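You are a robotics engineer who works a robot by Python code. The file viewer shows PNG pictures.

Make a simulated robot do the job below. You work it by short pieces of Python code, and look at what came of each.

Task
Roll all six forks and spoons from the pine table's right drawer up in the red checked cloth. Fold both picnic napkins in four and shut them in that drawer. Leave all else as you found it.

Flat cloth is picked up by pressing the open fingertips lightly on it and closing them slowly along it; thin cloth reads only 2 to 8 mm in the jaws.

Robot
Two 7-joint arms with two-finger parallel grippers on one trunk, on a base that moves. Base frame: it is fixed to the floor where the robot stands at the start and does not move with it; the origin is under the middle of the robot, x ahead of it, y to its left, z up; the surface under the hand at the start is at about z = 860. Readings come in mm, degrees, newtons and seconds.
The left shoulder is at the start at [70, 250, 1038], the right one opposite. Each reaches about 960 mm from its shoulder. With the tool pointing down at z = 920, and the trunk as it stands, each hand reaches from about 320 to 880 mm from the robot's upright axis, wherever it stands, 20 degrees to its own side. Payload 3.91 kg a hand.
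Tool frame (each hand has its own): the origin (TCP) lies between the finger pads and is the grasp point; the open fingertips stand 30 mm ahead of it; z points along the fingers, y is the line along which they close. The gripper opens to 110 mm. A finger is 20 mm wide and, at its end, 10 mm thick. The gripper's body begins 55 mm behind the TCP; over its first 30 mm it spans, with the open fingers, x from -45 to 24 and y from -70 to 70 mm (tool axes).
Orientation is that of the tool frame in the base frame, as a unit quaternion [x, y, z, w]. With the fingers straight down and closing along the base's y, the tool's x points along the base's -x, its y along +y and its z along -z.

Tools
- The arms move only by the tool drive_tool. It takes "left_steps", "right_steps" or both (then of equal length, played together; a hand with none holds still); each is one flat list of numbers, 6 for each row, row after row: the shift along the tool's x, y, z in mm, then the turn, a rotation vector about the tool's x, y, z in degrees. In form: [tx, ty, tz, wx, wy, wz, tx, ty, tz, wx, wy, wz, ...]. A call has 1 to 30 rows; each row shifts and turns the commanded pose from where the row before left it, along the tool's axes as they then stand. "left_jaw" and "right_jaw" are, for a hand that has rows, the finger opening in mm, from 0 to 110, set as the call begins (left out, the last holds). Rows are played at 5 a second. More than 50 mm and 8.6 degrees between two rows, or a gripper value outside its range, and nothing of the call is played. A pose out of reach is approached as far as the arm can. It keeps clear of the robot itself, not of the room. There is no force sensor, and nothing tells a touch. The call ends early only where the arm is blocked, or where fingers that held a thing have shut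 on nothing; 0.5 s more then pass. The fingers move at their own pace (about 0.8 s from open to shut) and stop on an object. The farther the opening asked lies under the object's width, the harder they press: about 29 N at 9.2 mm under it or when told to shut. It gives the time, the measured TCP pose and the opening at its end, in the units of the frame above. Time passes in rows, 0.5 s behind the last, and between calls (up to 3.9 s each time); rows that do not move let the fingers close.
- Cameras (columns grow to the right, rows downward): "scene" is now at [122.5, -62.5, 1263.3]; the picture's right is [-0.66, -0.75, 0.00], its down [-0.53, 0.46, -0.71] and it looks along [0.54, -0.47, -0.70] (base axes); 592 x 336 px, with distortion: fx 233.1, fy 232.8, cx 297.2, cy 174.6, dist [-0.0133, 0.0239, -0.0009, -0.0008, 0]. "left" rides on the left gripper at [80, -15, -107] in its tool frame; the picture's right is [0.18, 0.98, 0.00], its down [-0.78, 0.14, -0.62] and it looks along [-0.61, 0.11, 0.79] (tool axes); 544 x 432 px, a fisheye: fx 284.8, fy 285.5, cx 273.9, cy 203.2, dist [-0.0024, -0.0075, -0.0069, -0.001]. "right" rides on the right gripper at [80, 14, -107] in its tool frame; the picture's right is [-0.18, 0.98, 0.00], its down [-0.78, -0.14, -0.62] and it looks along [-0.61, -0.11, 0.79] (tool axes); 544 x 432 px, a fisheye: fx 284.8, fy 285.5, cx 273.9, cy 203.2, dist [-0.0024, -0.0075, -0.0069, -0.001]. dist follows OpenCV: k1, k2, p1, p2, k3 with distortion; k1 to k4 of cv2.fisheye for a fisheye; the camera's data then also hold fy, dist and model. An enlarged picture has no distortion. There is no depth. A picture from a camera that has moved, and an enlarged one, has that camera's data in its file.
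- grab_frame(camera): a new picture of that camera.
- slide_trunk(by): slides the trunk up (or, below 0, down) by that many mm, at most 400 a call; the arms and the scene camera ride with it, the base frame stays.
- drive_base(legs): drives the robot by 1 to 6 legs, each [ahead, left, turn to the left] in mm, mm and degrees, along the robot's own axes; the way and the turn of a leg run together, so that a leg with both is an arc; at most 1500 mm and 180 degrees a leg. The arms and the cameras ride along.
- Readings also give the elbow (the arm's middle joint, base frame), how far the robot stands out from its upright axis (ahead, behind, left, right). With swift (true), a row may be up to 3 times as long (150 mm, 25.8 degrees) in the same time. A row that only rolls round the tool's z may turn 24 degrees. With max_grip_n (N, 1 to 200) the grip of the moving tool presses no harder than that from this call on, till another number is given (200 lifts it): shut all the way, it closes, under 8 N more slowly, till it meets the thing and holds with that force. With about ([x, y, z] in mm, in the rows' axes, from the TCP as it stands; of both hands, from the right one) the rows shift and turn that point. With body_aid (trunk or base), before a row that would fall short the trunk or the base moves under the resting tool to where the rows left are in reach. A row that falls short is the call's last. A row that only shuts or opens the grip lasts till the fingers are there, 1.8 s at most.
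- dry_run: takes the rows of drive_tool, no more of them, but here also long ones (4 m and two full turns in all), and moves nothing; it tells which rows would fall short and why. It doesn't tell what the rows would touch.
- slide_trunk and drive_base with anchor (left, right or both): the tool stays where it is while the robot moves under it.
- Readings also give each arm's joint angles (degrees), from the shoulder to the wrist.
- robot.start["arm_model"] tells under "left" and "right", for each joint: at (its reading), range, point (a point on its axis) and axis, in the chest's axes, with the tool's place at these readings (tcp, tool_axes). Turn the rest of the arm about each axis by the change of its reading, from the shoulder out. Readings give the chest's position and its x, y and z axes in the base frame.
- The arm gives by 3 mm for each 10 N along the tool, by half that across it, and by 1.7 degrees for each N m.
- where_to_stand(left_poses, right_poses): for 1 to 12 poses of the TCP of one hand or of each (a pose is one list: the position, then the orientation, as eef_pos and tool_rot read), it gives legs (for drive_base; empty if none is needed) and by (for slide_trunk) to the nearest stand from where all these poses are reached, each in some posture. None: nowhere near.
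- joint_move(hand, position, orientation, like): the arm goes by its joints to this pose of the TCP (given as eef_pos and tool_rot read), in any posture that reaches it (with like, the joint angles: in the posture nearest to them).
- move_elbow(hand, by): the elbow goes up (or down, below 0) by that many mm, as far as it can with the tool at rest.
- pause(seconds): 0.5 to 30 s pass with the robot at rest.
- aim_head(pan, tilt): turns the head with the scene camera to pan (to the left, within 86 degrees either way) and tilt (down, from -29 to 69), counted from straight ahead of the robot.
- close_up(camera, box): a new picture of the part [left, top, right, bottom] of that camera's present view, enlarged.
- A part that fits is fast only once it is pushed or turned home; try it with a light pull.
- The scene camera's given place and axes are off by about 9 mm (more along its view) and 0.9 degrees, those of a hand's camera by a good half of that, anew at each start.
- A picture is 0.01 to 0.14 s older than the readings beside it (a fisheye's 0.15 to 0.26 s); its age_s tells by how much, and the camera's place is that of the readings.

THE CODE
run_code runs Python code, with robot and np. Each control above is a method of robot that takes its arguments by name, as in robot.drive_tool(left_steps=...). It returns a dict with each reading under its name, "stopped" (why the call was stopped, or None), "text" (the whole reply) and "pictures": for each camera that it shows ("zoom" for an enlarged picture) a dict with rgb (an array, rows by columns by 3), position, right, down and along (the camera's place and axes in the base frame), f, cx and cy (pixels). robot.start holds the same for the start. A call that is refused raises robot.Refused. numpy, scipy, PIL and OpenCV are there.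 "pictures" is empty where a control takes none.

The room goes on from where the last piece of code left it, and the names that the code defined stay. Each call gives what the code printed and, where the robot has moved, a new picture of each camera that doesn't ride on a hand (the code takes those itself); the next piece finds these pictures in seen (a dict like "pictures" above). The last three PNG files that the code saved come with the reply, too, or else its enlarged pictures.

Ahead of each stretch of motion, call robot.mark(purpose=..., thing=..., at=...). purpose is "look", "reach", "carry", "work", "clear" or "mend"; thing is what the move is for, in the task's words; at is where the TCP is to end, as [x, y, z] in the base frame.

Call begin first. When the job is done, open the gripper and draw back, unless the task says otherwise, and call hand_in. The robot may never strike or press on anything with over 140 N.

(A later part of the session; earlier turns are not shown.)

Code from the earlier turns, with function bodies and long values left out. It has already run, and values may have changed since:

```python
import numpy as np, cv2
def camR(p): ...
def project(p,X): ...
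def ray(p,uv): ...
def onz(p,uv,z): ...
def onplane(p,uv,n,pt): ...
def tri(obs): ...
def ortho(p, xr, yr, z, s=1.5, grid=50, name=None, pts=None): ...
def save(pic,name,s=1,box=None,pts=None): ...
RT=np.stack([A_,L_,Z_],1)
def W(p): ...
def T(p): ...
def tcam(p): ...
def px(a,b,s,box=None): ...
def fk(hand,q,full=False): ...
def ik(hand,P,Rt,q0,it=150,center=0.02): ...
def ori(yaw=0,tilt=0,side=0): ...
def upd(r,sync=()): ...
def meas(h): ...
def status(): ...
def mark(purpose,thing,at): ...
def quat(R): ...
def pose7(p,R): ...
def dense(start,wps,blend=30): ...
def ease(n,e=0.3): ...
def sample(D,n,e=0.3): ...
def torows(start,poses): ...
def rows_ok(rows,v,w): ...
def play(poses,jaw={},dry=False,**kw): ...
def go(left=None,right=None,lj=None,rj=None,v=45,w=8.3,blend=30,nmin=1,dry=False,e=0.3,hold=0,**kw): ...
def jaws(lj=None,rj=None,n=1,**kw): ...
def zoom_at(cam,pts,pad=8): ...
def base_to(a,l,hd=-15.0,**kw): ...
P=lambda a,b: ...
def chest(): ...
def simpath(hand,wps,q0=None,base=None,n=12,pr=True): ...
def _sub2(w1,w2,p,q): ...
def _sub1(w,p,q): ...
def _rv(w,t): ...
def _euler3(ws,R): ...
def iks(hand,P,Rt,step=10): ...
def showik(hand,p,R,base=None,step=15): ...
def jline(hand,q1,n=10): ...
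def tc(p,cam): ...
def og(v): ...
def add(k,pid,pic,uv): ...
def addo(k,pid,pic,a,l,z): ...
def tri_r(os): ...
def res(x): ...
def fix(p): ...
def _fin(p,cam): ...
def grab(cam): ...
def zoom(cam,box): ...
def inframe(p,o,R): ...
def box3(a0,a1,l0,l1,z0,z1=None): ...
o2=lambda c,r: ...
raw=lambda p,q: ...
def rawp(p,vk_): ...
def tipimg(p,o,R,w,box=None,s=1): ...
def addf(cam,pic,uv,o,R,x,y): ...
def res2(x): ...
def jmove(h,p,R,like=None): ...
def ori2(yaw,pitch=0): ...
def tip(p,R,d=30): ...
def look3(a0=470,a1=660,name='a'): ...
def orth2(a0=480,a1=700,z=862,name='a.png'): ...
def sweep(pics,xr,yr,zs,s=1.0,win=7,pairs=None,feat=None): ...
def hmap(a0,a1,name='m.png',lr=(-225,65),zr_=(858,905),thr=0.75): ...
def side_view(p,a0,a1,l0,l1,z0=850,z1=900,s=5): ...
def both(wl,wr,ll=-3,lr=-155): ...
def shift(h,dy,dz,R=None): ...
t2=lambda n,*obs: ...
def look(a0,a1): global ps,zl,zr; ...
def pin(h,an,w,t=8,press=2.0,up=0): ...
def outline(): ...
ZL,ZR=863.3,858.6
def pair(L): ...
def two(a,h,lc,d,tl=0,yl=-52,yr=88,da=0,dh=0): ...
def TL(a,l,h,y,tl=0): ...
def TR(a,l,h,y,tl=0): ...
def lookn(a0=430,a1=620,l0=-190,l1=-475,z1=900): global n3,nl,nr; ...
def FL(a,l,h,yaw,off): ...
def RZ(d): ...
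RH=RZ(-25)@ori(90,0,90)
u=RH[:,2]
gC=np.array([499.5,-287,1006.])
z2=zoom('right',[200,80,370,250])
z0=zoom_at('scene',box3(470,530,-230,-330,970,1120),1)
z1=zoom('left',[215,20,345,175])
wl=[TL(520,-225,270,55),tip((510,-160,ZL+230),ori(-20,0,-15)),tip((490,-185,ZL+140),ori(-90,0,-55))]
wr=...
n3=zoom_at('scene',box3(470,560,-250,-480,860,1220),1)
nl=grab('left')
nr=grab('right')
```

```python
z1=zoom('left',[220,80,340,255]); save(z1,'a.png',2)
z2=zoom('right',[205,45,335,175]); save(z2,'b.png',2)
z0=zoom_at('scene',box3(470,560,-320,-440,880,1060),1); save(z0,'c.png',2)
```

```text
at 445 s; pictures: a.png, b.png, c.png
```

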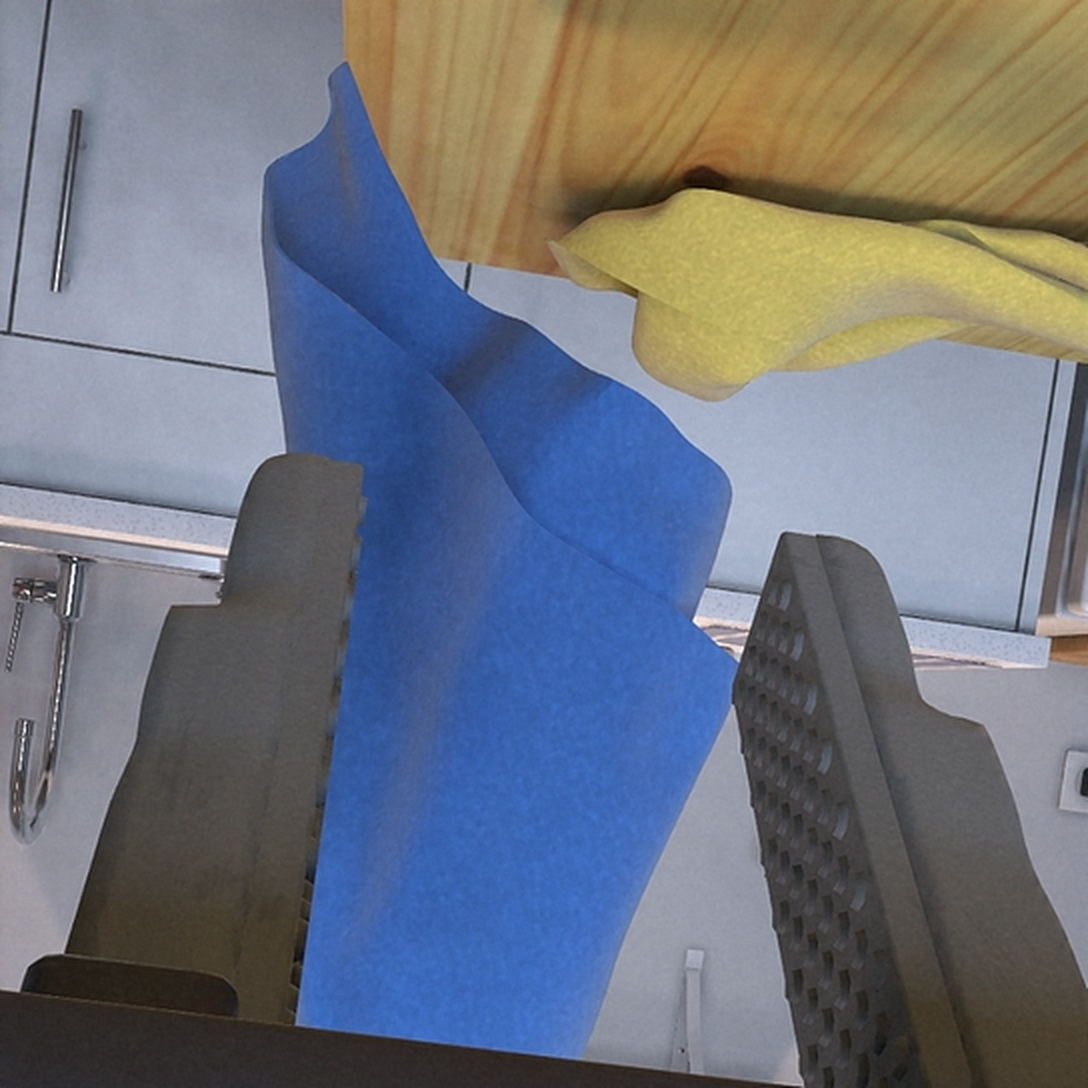

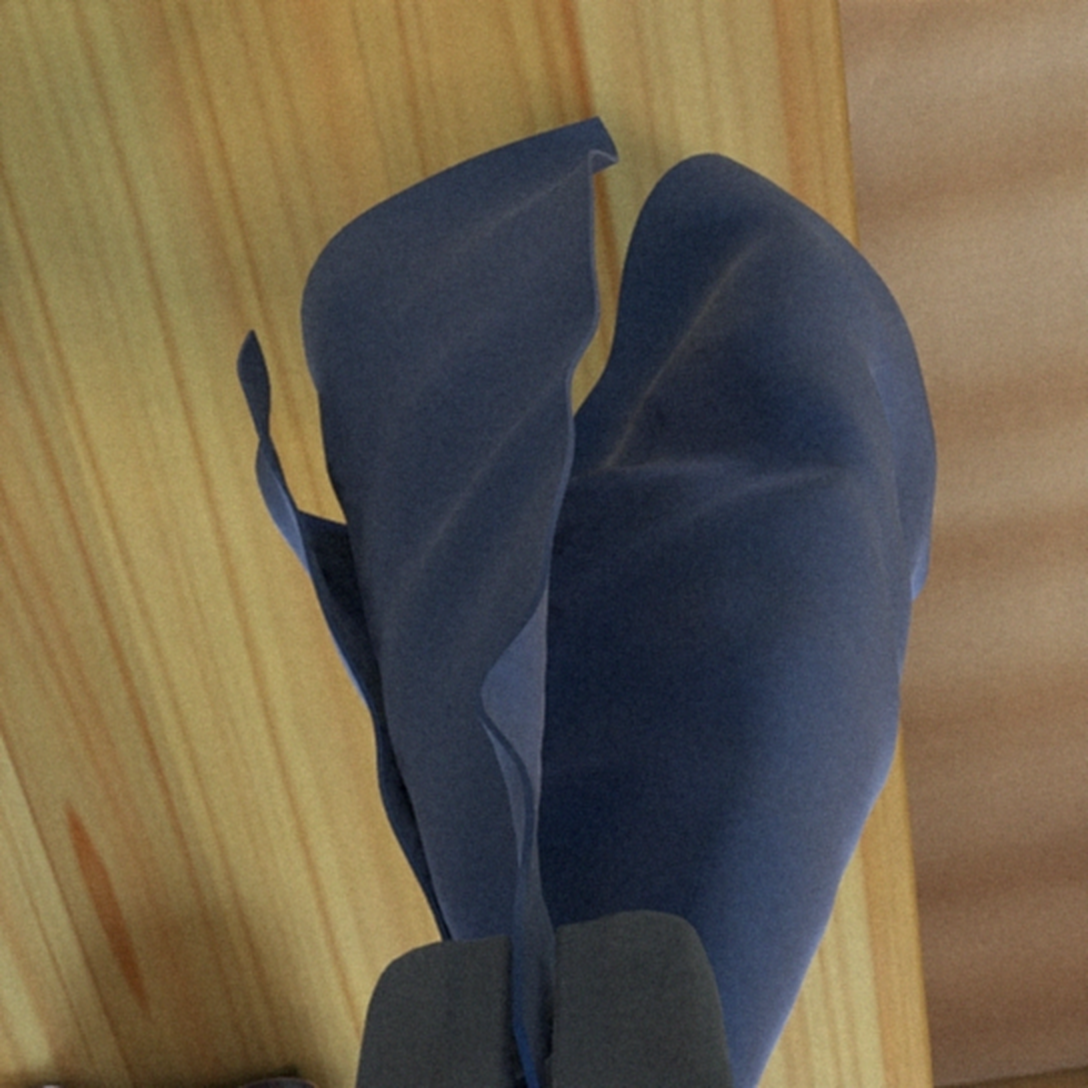

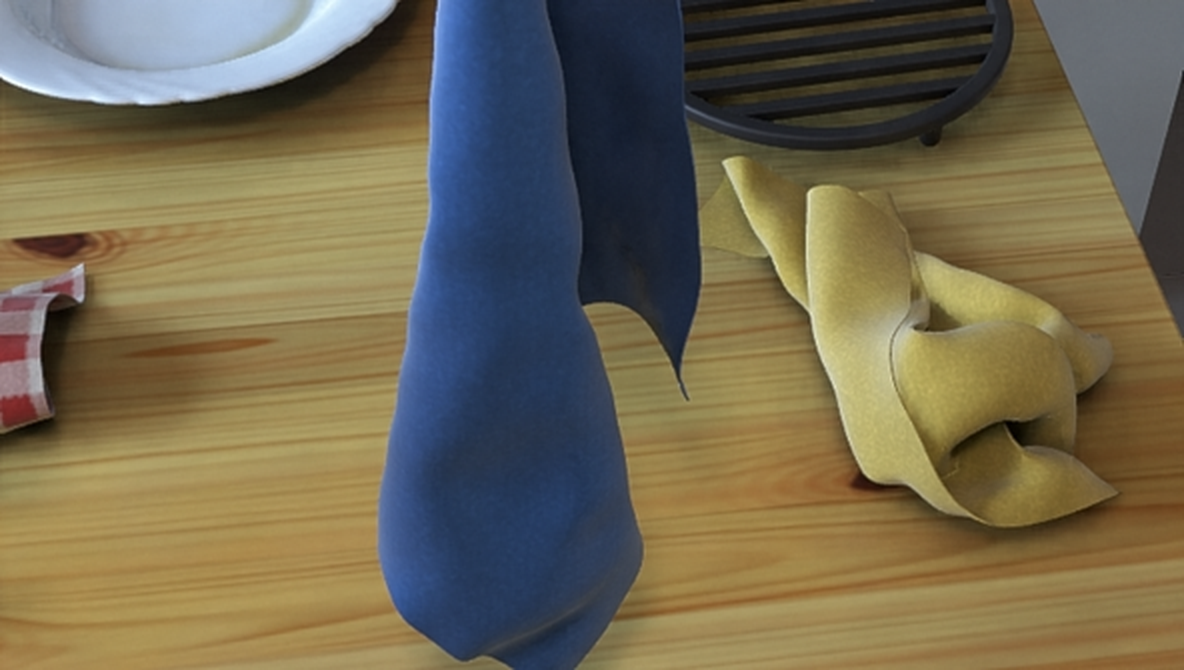

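```python
t2('B',(z1,(742,665),2),(z2,(253,330),2))
t2('D',(z0,(687,400),2),(z2,(598,117),2))
t2('A',(z1,(346,62),2),(n3,(688,712),2.2))
t2('fold',(z1,(728,480),2),(z2,(305,285),2))
def epi(pa,uv,sa,pb,sb,ds,name):
    o=pa['position']; d=onz(pa,px(*uv,sa),o[2]-100)-o; d/=np.linalg.norm(d)
    return [o+d*k for k in ds]
def ray(p,uv,s):
    x,y=px(*uv,s); d=p['along']+p['right']*(x-p['cx'])/p['f']+p['down']*(y-p['cy'])/p['f']; return p['position'],d/np.linalg.norm(d)
pts=[]
for uv in ((742,665),(640,590),(540,525),(450,395),(690,790),(620,950)):
    o,d=ray(z1,uv,2); pp=[o+d*(l-o[1])/d[1] for l in (-340,-360,-380,-400)]; pts+=pp; print(uv,[p.round().tolist() for p in pp])
save(z2,'b.png',2,pts=pts)
```

```text
B [ 551.4 -390.6  999.8] [7.6, 7.6]
D [ 489.7 -406.9  974.7] [0.1, 0.1]
A [ 451.5 -361.2  893.3] [2.2, 2.2]
fold [ 545.  -389.   960.2] [4.0, 4.0]
(742, 665) [[547.0, -340.0, 1003.0], [552.0, -360.0, 1003.0], [556.0, -380.0, 1002.0], [561.0, -400.0, 1001.0]]
(640, 590) [[524.0, -340.0, 992.0], [528.0, -360.0, 990.0], [531.0, -380.0, 989.0], [535.0, -400.0, 987.0]]
(540, 525) [[503.0, -340.0, 982.0], [505.0, -360.0, 980.0], [507.0, -380.0, 978.0], [509.0, -400.0, 976.0]]
(450, 395) [[482.0, -340.0, 960.0], [483.0, -360.0, 957.0], [484.0, -380.0, 954.0], [485.0, -400.0, 950.0]]
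(690, 790) [[540.0, -340.0, 1029.0], [545.0, -360.0, 1030.0], [549.0, -380.0, 1031.0], [553.0, -400.0, 1032.0]]
(620, 950) [[531.0, -340.0, 1063.0], [535.0, -360.0, 1066.0], [539.0, -380.0, 1068.0], [542.0, -400.0, 1071.0]]
at 445 s; pictures: b.png
```

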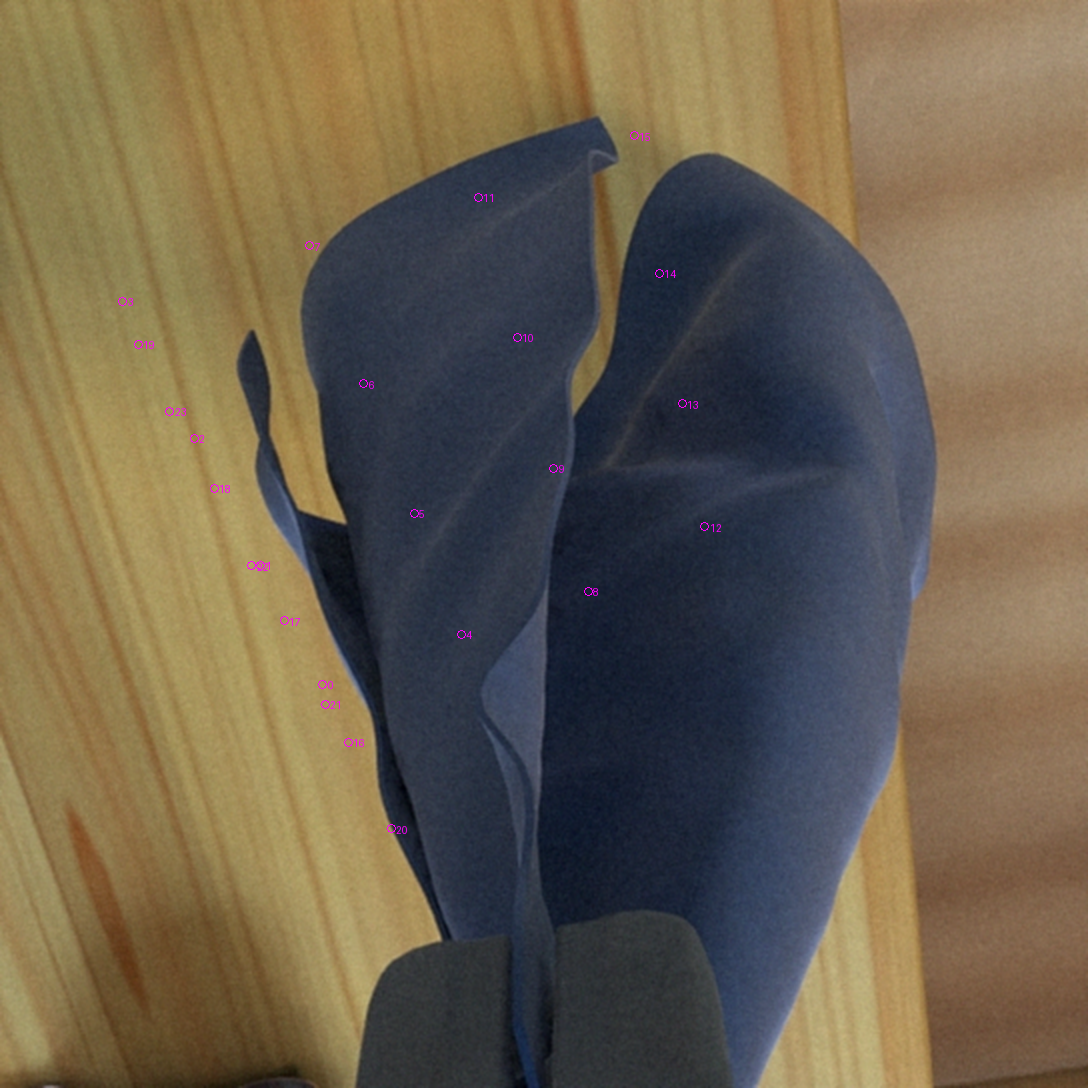

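```python
RLh=ori(-90,0,-75)
wl=[tip((474,-300,1003),RLh)]
wr=[tip((500,-380,ZR+335),ori(-6,0,0))]
go(left=wl,right=wr,dry=True)
mark('mend','blue picnic napkin',wl[-1][0])
go(left=wl,right=wr,lj=26,v=28,w=7); status()
z0=zoom_at('scene',box3(460,520,-280,-450,900,1060),1); save(z0,'a.png',2)
z1=zoom('left',[200,90,370,260]); save(z1,'b.png',2)
z2=zoom('right',[190,40,370,200]); save(z2,'c.png',2)
```

```text
DRY every row is in reach
left T [ 474.3 -269.9 1011.4] z [-0.   -0.97 -0.26] y [ 1.  0. -0.] w 26.1 err [0.3 1.1 0.6] 0.2 q [ 70.  53. -83. 116. 140. -30. -69.] elb [ 279.  229. 1085.]
right T [ 499.4 -379.7 1223.1] z [ 0. -0. -1.] y [ 0.11  0.99 -0.  ] w 1.8 err [-0.6  0.3 -0.5] 0.2 q [ 140.   19. -119.   94.  136.  -81.   66.] elb [ 297. -692. 1456.]
base T [ -27.7 -330.9] -14.5 chest z 1166.6 clock 449.0 stopped None out [580.0, 290.0, 630.0, 440.0]
at 450 s; pictures: scene, a.png, b.png, c.png
```

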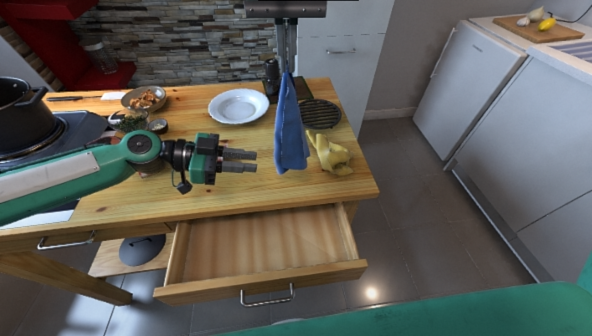

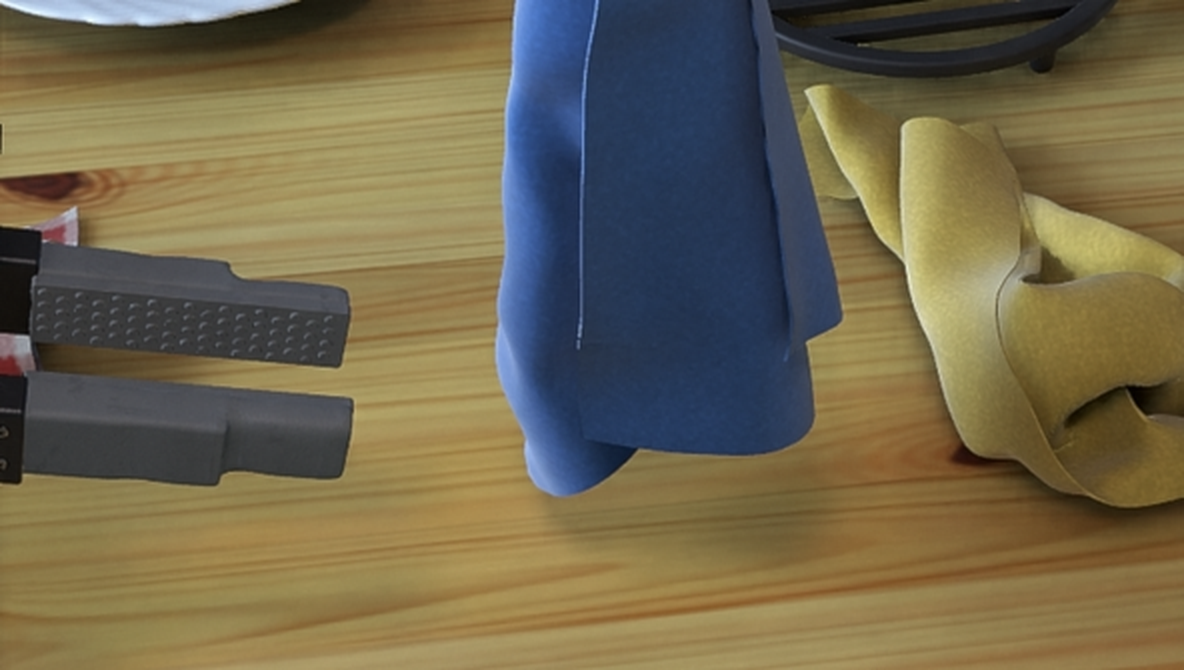

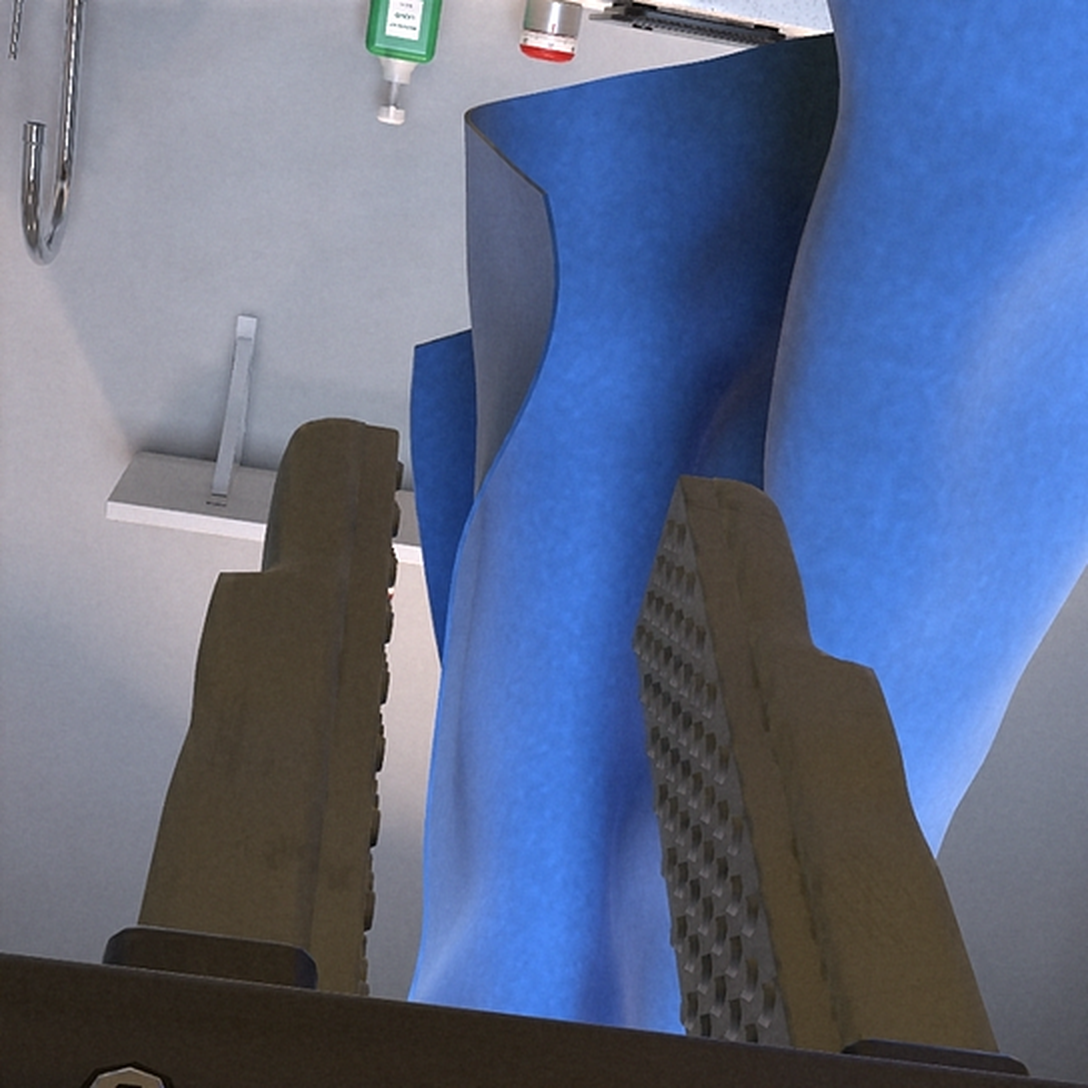

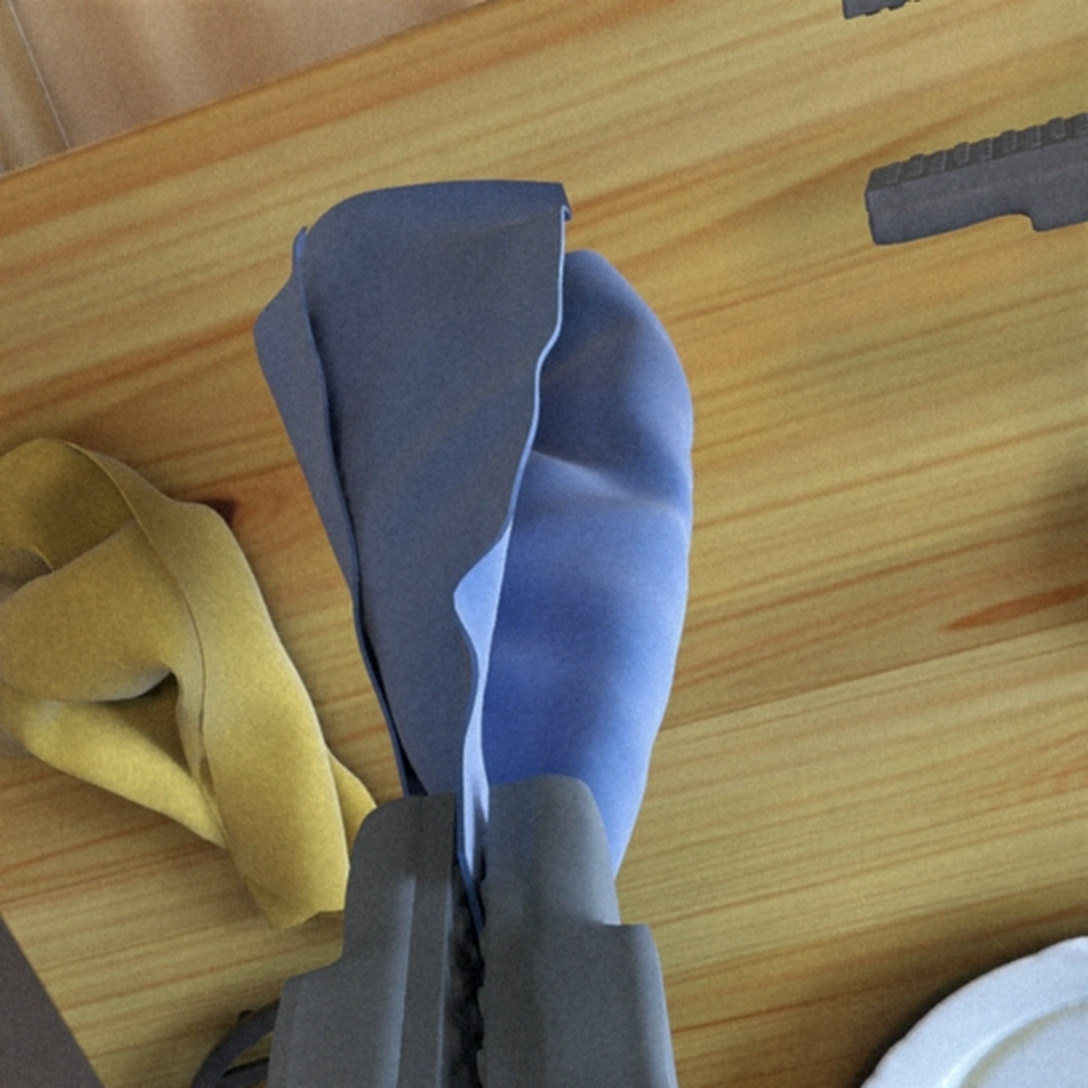

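```python
t2('D',(z0,(582,441),2),(z1,(543,195),2),(z2,(563,183),2))
t2('kink',(z0,(579,347),2),(z1,(470,520),2),(z2,(565,207),2))
t2('hemDA',(z0,(760,452),2),(z1,(468,112),2),(z2,(370,190),2))
```

```text
Traceback (most recent call last):
  File "code188", line 1, in <module>
    t2('D',(z0,(582,441),2),(z1,(543,195),2),(z2,(563,183),2))
    ~~^^^^^^^^^^^^^^^^^^^^^^^^^^^^^^^^^^^^^^^^^^^^^^^^^^^^^^^^
  File "code108", line 1, in <lambda>
    t2=lambda n,*obs:(lambda X,e:(print(n,X.round(1),e),X)[1])(*tri([(p,px(u,v,s)) for p,(u,v),s in obs]))
                                                                ~~~^^^^^^^^^^^^^^^^^^^^^^^^^^^^^^^^^^^^^^
TypeError: ray() missing 1 required positional argument: 's'
at 450 s; pictures: none, as the robot has not moved
```

```python
ray2=ray
src=open('h.py').read(); i=src.index('def ray('); j=src.index('\ndef ',i+5); exec(src[i:j])
t2('D',(z0,(582,441),2),(z1,(543,195),2),(z2,(563,183),2))
t2('kink',(z0,(579,347),2),(z1,(470,520),2),(z2,(565,207),2))
t2('hemDA',(z0,(760,452),2),(z1,(468,112),2),(z2,(370,190),2))
```

```text
D [ 472.6 -357.3  974.7] [3.2, 3.5, 1.0]
kink [ 469.9 -357.5 1015.6] [5.5, 5.3, 1.4]
hemDA [ 464.5 -399.7  969.9] [2.5, 2.5, 2.6]
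at 450 s; pictures: none, as the robot has not moved
```

```python
for uv in ((543,195),(556,280),(470,520),(468,112)):
    o,d=ray2(z1,uv,2); print(uv,[(o+d*(l-o[1])/d[1]).round(1).tolist() for l in (-357,-400)])
o,d=ray2(z1,(543,195),2); Dp=o+d*(-357-o[1])/d[1]
gD=np.array([Dp[0]-3,-378,Dp[2]+8])
mark('mend','blue picnic napkin',tip(gD,RLh)[0])
go(left=[tip(gD-RLh[:,2]*40,RLh),tip(gD,RLh)],v=16,blend=15)
z1=zoom('left',[200,90,370,260]); save(z1,'b.png',1.6)
jaws(lj=0,n=1,max_grip_n=20); status()
z0=zoom_at('scene',box3(460,520,-280,-450,900,1060),1); save(z0,'a.png',2)
```

```text
(543, 195) [[475.4, -357.0, 976.9], [479.9, -400.0, 980.3]]
(556, 280) [[479.0, -357.0, 986.8], [484.2, -400.0, 992.2]]
(470, 520) [[473.5, -357.0, 1019.6], [477.6, -400.0, 1031.6]]
(468, 112) [[464.5, -357.0, 968.9], [466.8, -400.0, 970.7]]
left T [ 473.1 -348.2  993.4] z [-0.   -0.97 -0.26] y [ 1. -0. -0.] w 1.8 err [0.7 0.8 0.8] 0.1 q [ 74.  43. -90. 114. 135. -21. -64.] elb [ 334.  177. 1083.]
right T [ 499.1 -380.1 1223.3] z [ 0. -0. -1.] y [ 0.1   0.99 -0.  ] w 1.8 err [-0.9 -0.1 -0.3] 0.2 q [ 140.   19. -119.   94.  136.  -81.   66.] elb [ 297. -692. 1456.]
base T [ -27.7 -330.9] -14.5 chest z 1166.9 clock 452.9 stopped None out [580.0, 290.0, 580.0, 440.0]
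at 453 s; pictures: scene, b.png, a.png
```

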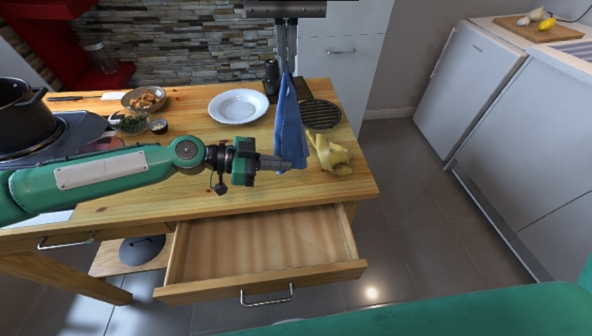

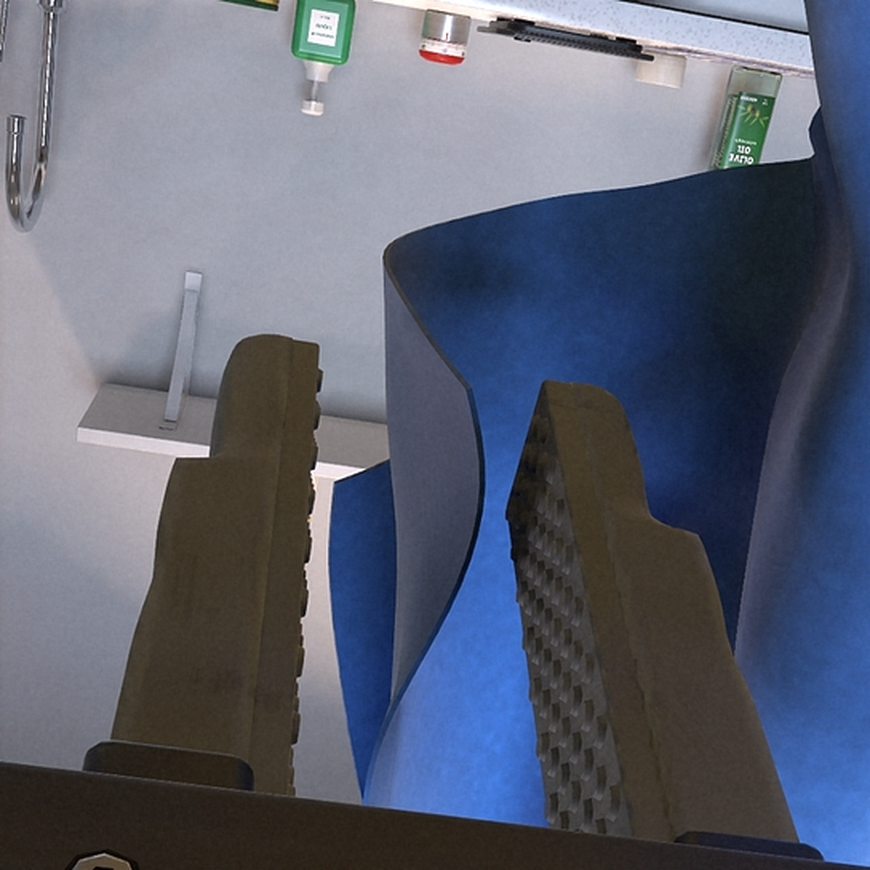

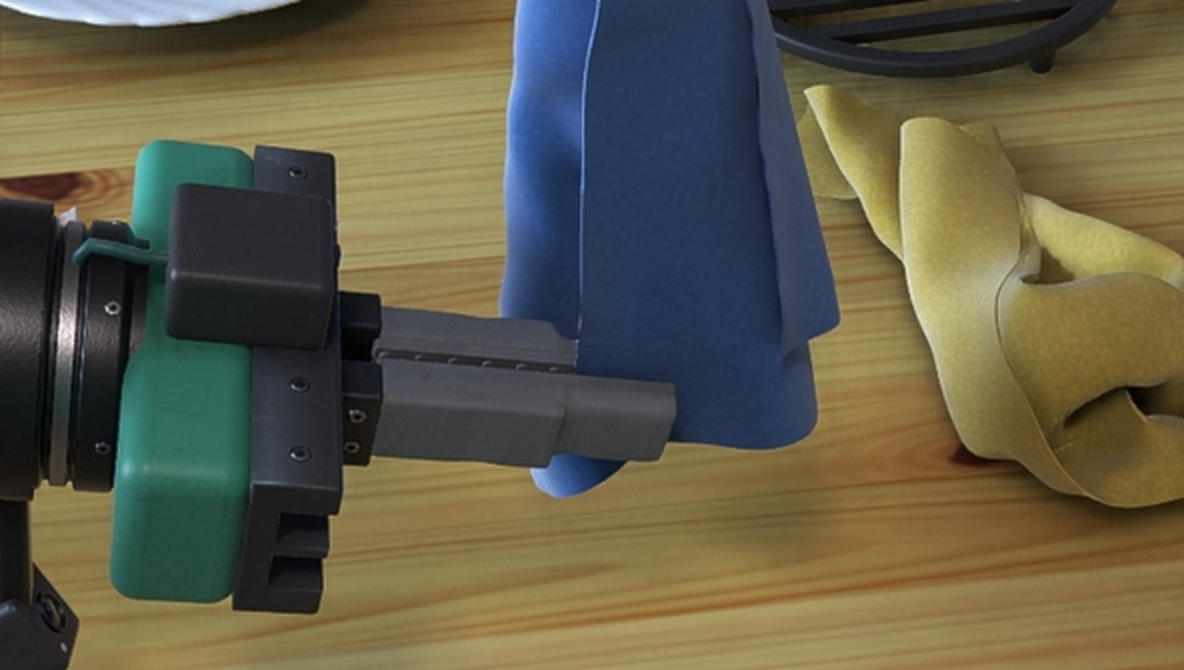

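```python
def P_(a,l,z,R): return tip((a,l,z),R)
wl=[P_(470,-300,1030,ori(-90,0,-55)),P_(455,-240,1095,ori(-90,0,-25)),P_(420,-212,1105,ori(-90,0,-5)),P_(398,-212,1045,ori(-90,0,-5))]
wr=[P_(490,-415,1185,ori(-25,0,20)),P_(465,-430,1160,ori(-55,0,45)),P_(422,-425,1115,ori(-80,0,58)),P_(398,-425,1050,ori(-85,0,58))]
for a,b in zip(wl,wr): print(np.linalg.norm(a[0]+a[1][:,2]*30-b[0]-b[1][:,2]*30).round())
go(left=wl,right=wr,dry=True)
showik('right',W(wr[-1][0]),RT@wr[-1][1],step=30)
```

```text
194.0
201.0
213.0
213.0
DRY every row is in reach
right [ 267.85565474 -538.10300286 1065.89757793] n 0
at 453 s; pictures: scene
```

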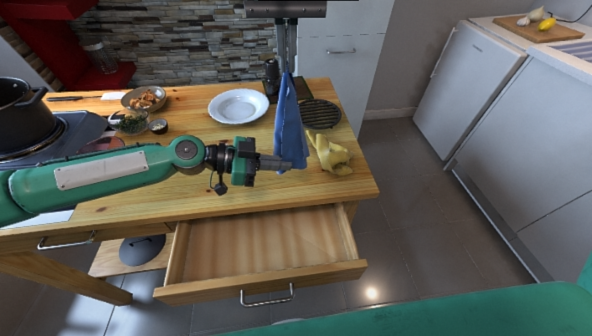

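```python
mark('work','blue picnic napkin',wr[-1][0])
go(left=wl,right=wr,v=24,w=8); status()
n3=zoom_at('scene',box3(380,460,-190,-470,800,1080),1); save(n3,'a.png',2.2)
nl=zoom('left',[160,40,400,280]); save(nl,'b.png',1.6); nr=grab('right'); save(nr,'c.png',1.6)
```

```text
left T [ 398.7 -207.9 1075.8] z [ 0.   -0.09 -1.  ] y [1. 0. 0.] w 1.8 err [0.7 1.5 0.9] 0.3 q [ 131.   38. -118.  126.  117.  -67.  -14.] elb [ 293.  150. 1374.]
right T [ 398.1 -449.5 1065.7] z [ 0.    0.85 -0.53] y [1.   0.04 0.08] w 1.8 err [ 0.1  1.  -0.2] 0.2 q [ 114.   64. -118.  132.  138.  -31.  122.] elb [ 224. -932. 1237.]
base T [ -27.7 -330.9] -14.5 chest z 1166.7 clock 457.8 stopped None out [490.0, 290.0, 560.0, 680.0]
at 458 s; pictures: scene, a.png, b.png, c.png
```

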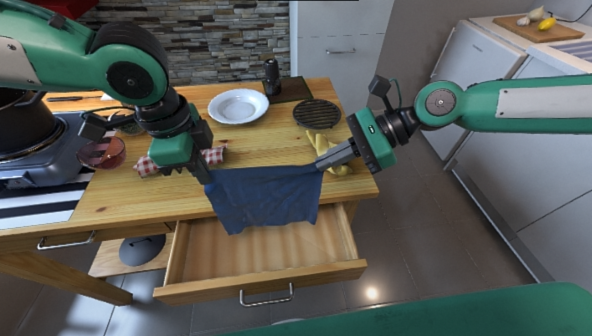

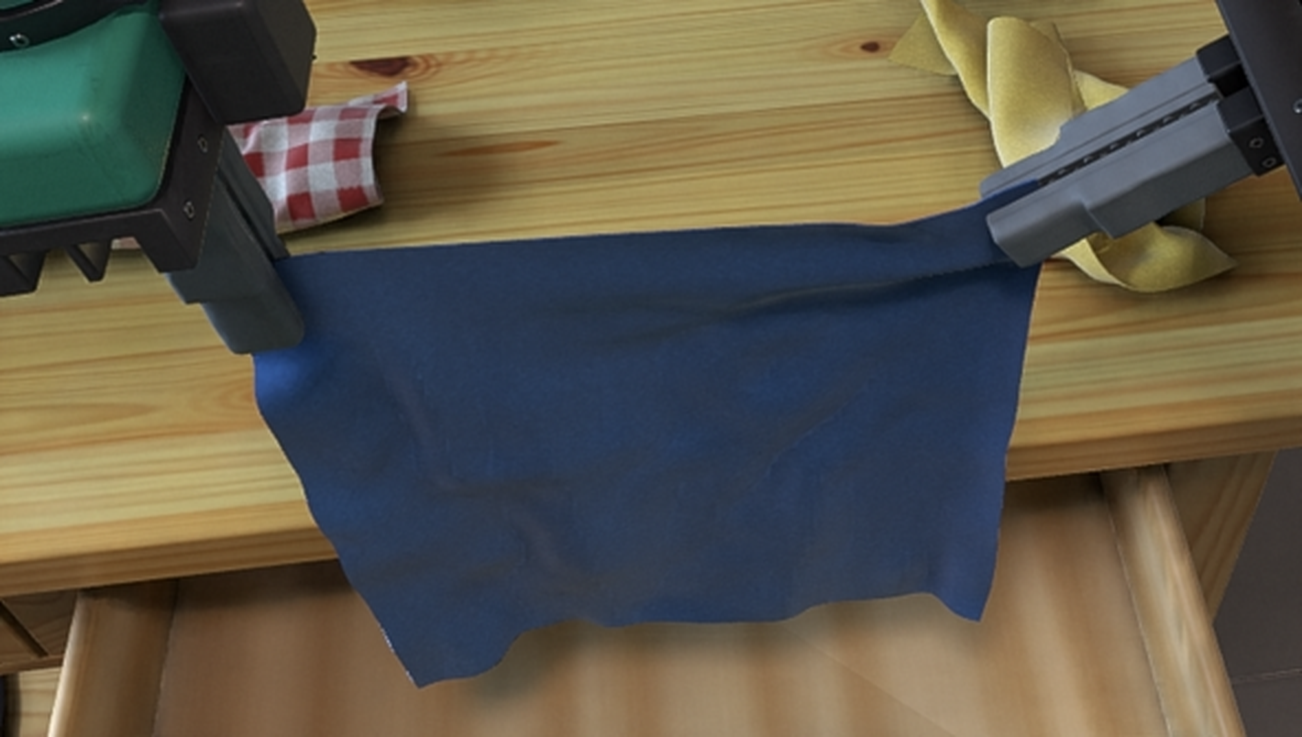

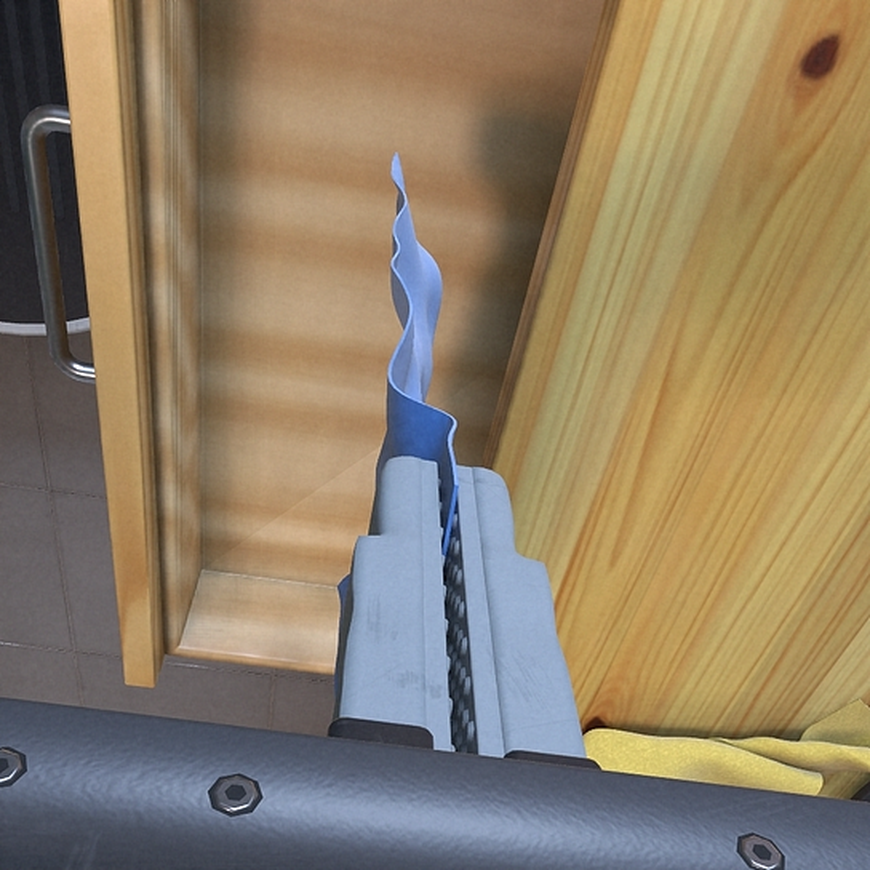

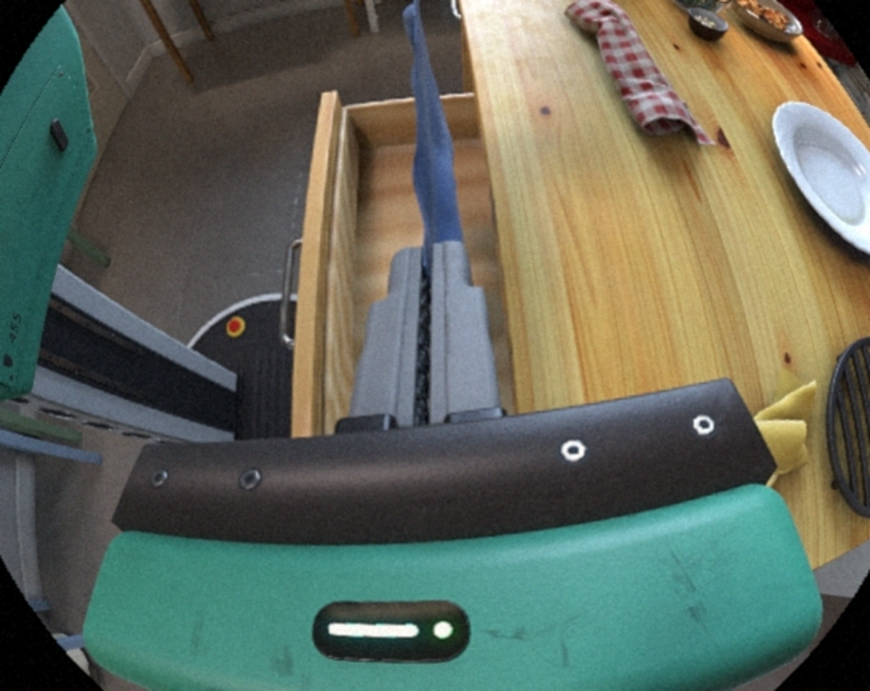

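```python
wl=[P_(472,-215,ZL+140,ori(-90,-8,-5)),P_(555,-217,ZL+98,ori(-90,-16,-5)),P_(642,-217,ZL+66,ori(-90,-22,-3))]
wr=[P_(474,-428,ZR+149,ori(-92,0,56)),P_(558,-430,ZR+105,ori(-102,0,53)),P_(647,-430,ZR+71,ori(-110,0,50))]
go(left=wl,right=wr,dry=True)
mark('work','blue picnic napkin',wr[-1][0])
go(left=wl,right=wr,v=22); status()
n3=zoom_at('scene',box3(430,660,-190,-470,860,930),1); save(n3,'a.png',2.2)
nl=zoom_at('left',box3(430,640,-200,-330,860,900),3); save(nl,'b.png',1.6); nr=grab('right'); save(nr,'c.png',1.6)
```

```text
DRY every row is in reach
left T [ 653.6 -214.4  956.8] z [-0.37 -0.05 -0.93] y [ 0.93 -0.02 -0.37] w 1.8 err [ 0.3  1.1 -0.3] 0.3 q [ 100.   14. -118.   59.  128.  -90.  -54.] elb [ 426.    5. 1229.]
right T [ 647.1 -452.5  949.8] z [ 0.    0.77 -0.64] y [ 0.94 -0.22 -0.26] w 1.8 err [0.1 0.4 0.9] 0.3 q [  91.   40. -105.   82.  142.  -48.  127.] elb [ 362. -823. 1167.]
base T [ -27.7 -330.9] -14.5 chest z 1169.0 clock 462.3 stopped None out [820.0, 290.0, 420.0, 580.0]
at 462 s; pictures: scene, a.png, b.png, c.png
```

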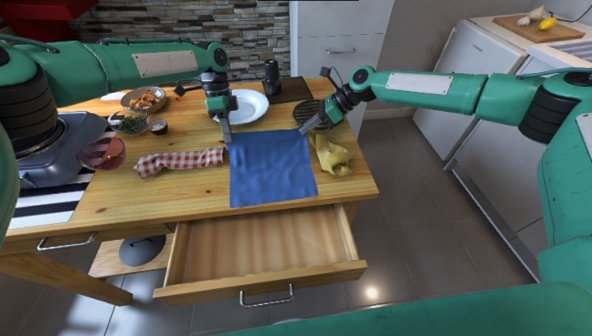

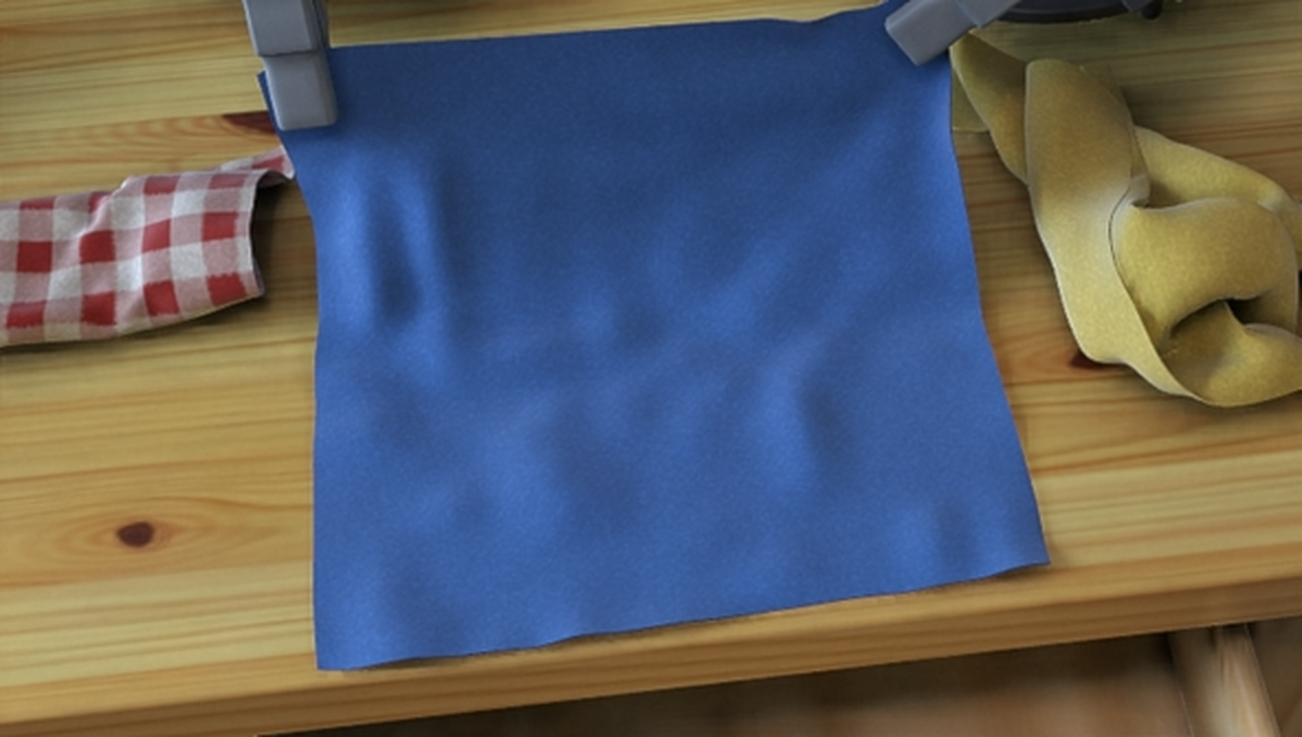

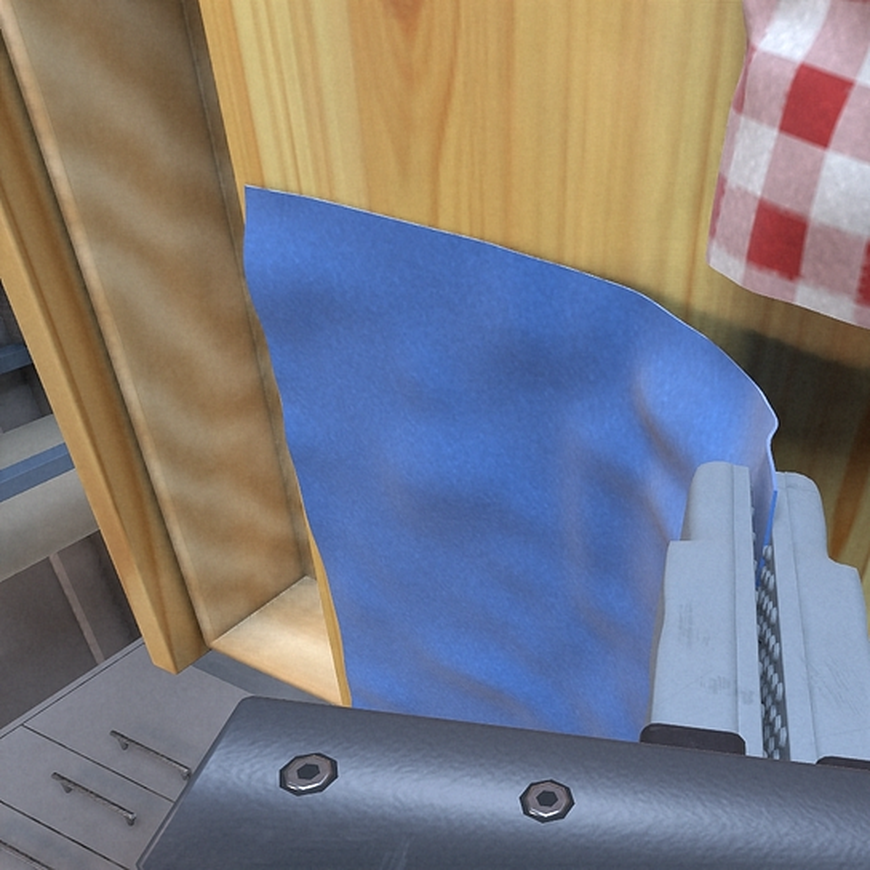

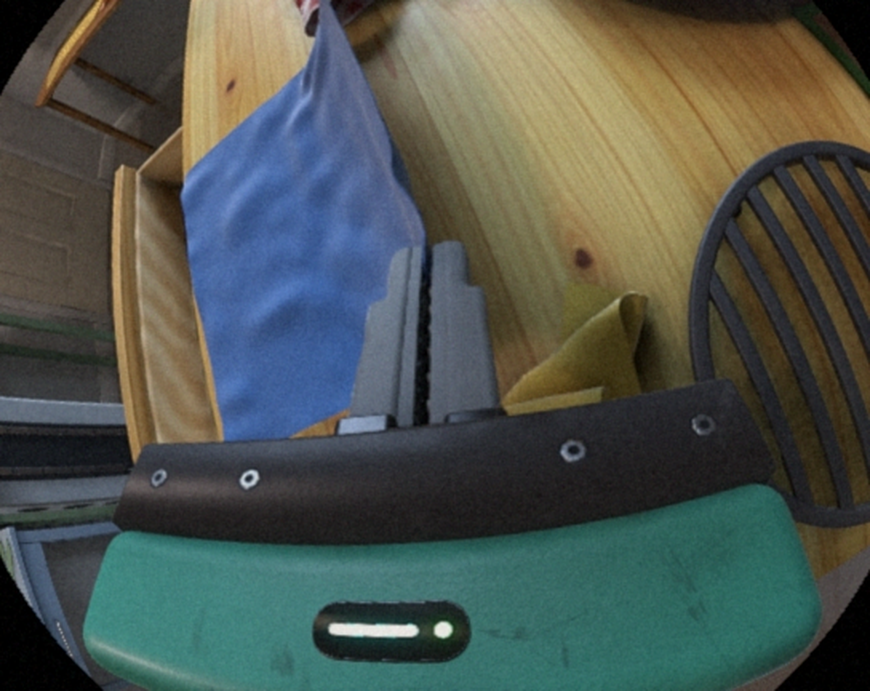

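```python
c1=onz(nl,px(245,185,1.6),861); c1s=onz(n3,px(317,669,2.2),861); c2=onz(n3,px(1050,563,2.2),862); print(c1.round(1),c1s.round(1),c2.round(1))
la,ll=c1[0]+19,c1[1]-6; ra,rl=c2[0]+10,c2[1]+17
print(la,ll,ra,rl)
wl=[P_(590,-218,ZL+80,ori(-90,-5,-3)),P_(530,ll,ZL+68,ori(-90,15,-2)),P_(la+12,ll,ZL+36,ori(-90,32,0)),P_(la,ll,ZL+14,ori(-90,42,0))]
wr=[P_(590,-431,ZR+86,ori(-85,0,50)),P_(526,rl,ZR+72,ori(-52,0,47)),P_(ra+14,rl,ZR+38,ori(-22,0,43)),P_(ra,rl,ZR+14,ori(-4,0,40))]
go(left=wl,right=wr,dry=True)
```

```text
[ 453.7 -214.3  861. ] [ 449.8 -213.5  861. ] [ 459.6 -453.8  862. ]
472.71456708929134 -220.272746171871 469.6004340279756 -436.78153812131404
DRY every row is in reach
at 462 s; pictures: scene
```

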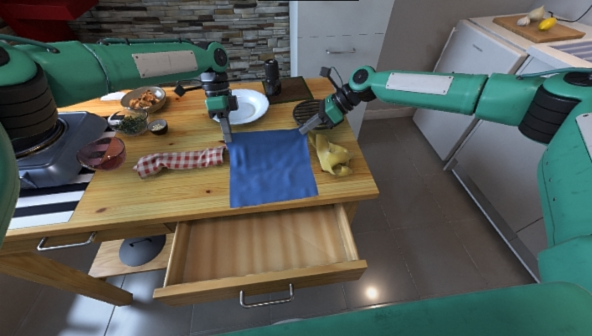

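```python
mark('work','blue picnic napkin',wr[-1][0])
go(left=wl,right=wr,v=18,w=8,blend=20); status()
n3=zoom_at('scene',box3(430,620,-190,-475,860,900),1); save(n3,'a.png',2.2)
nl=zoom_at('left',box3(435,580,-200,-300,860,890),3); save(nl,'b.png',1.6); nr=zoom_at('right',box3(440,580,-360,-465,860,890),3); save(nr,'c.png',1.6)
```

```text
left T [ 453.2 -219.6  900. ] z [ 0.67 -0.   -0.74] y [0.74 0.   0.67] w 1.8 err [0.5 0.7 0.4] 0.3 q [ 104.   26. -129.  134.   34.  -77.   34.] elb [ 397.   85. 1243.]
right T [ 469.7 -455.6  895.9] z [-0.    0.64 -0.77] y [0.07 0.76 0.64] w 1.8 err [0.1 0.4 0.3] 0.2 q [  85.   54. -103.  116.  103.  -41.   55.] elb [ 295. -892. 1139.]
base T [ -27.7 -330.9] -14.5 chest z 1167.1 clock 466.4 stopped None out [560.0, 290.0, 490.0, 640.0]
at 466 s; pictures: scene, a.png, b.png, c.png
```

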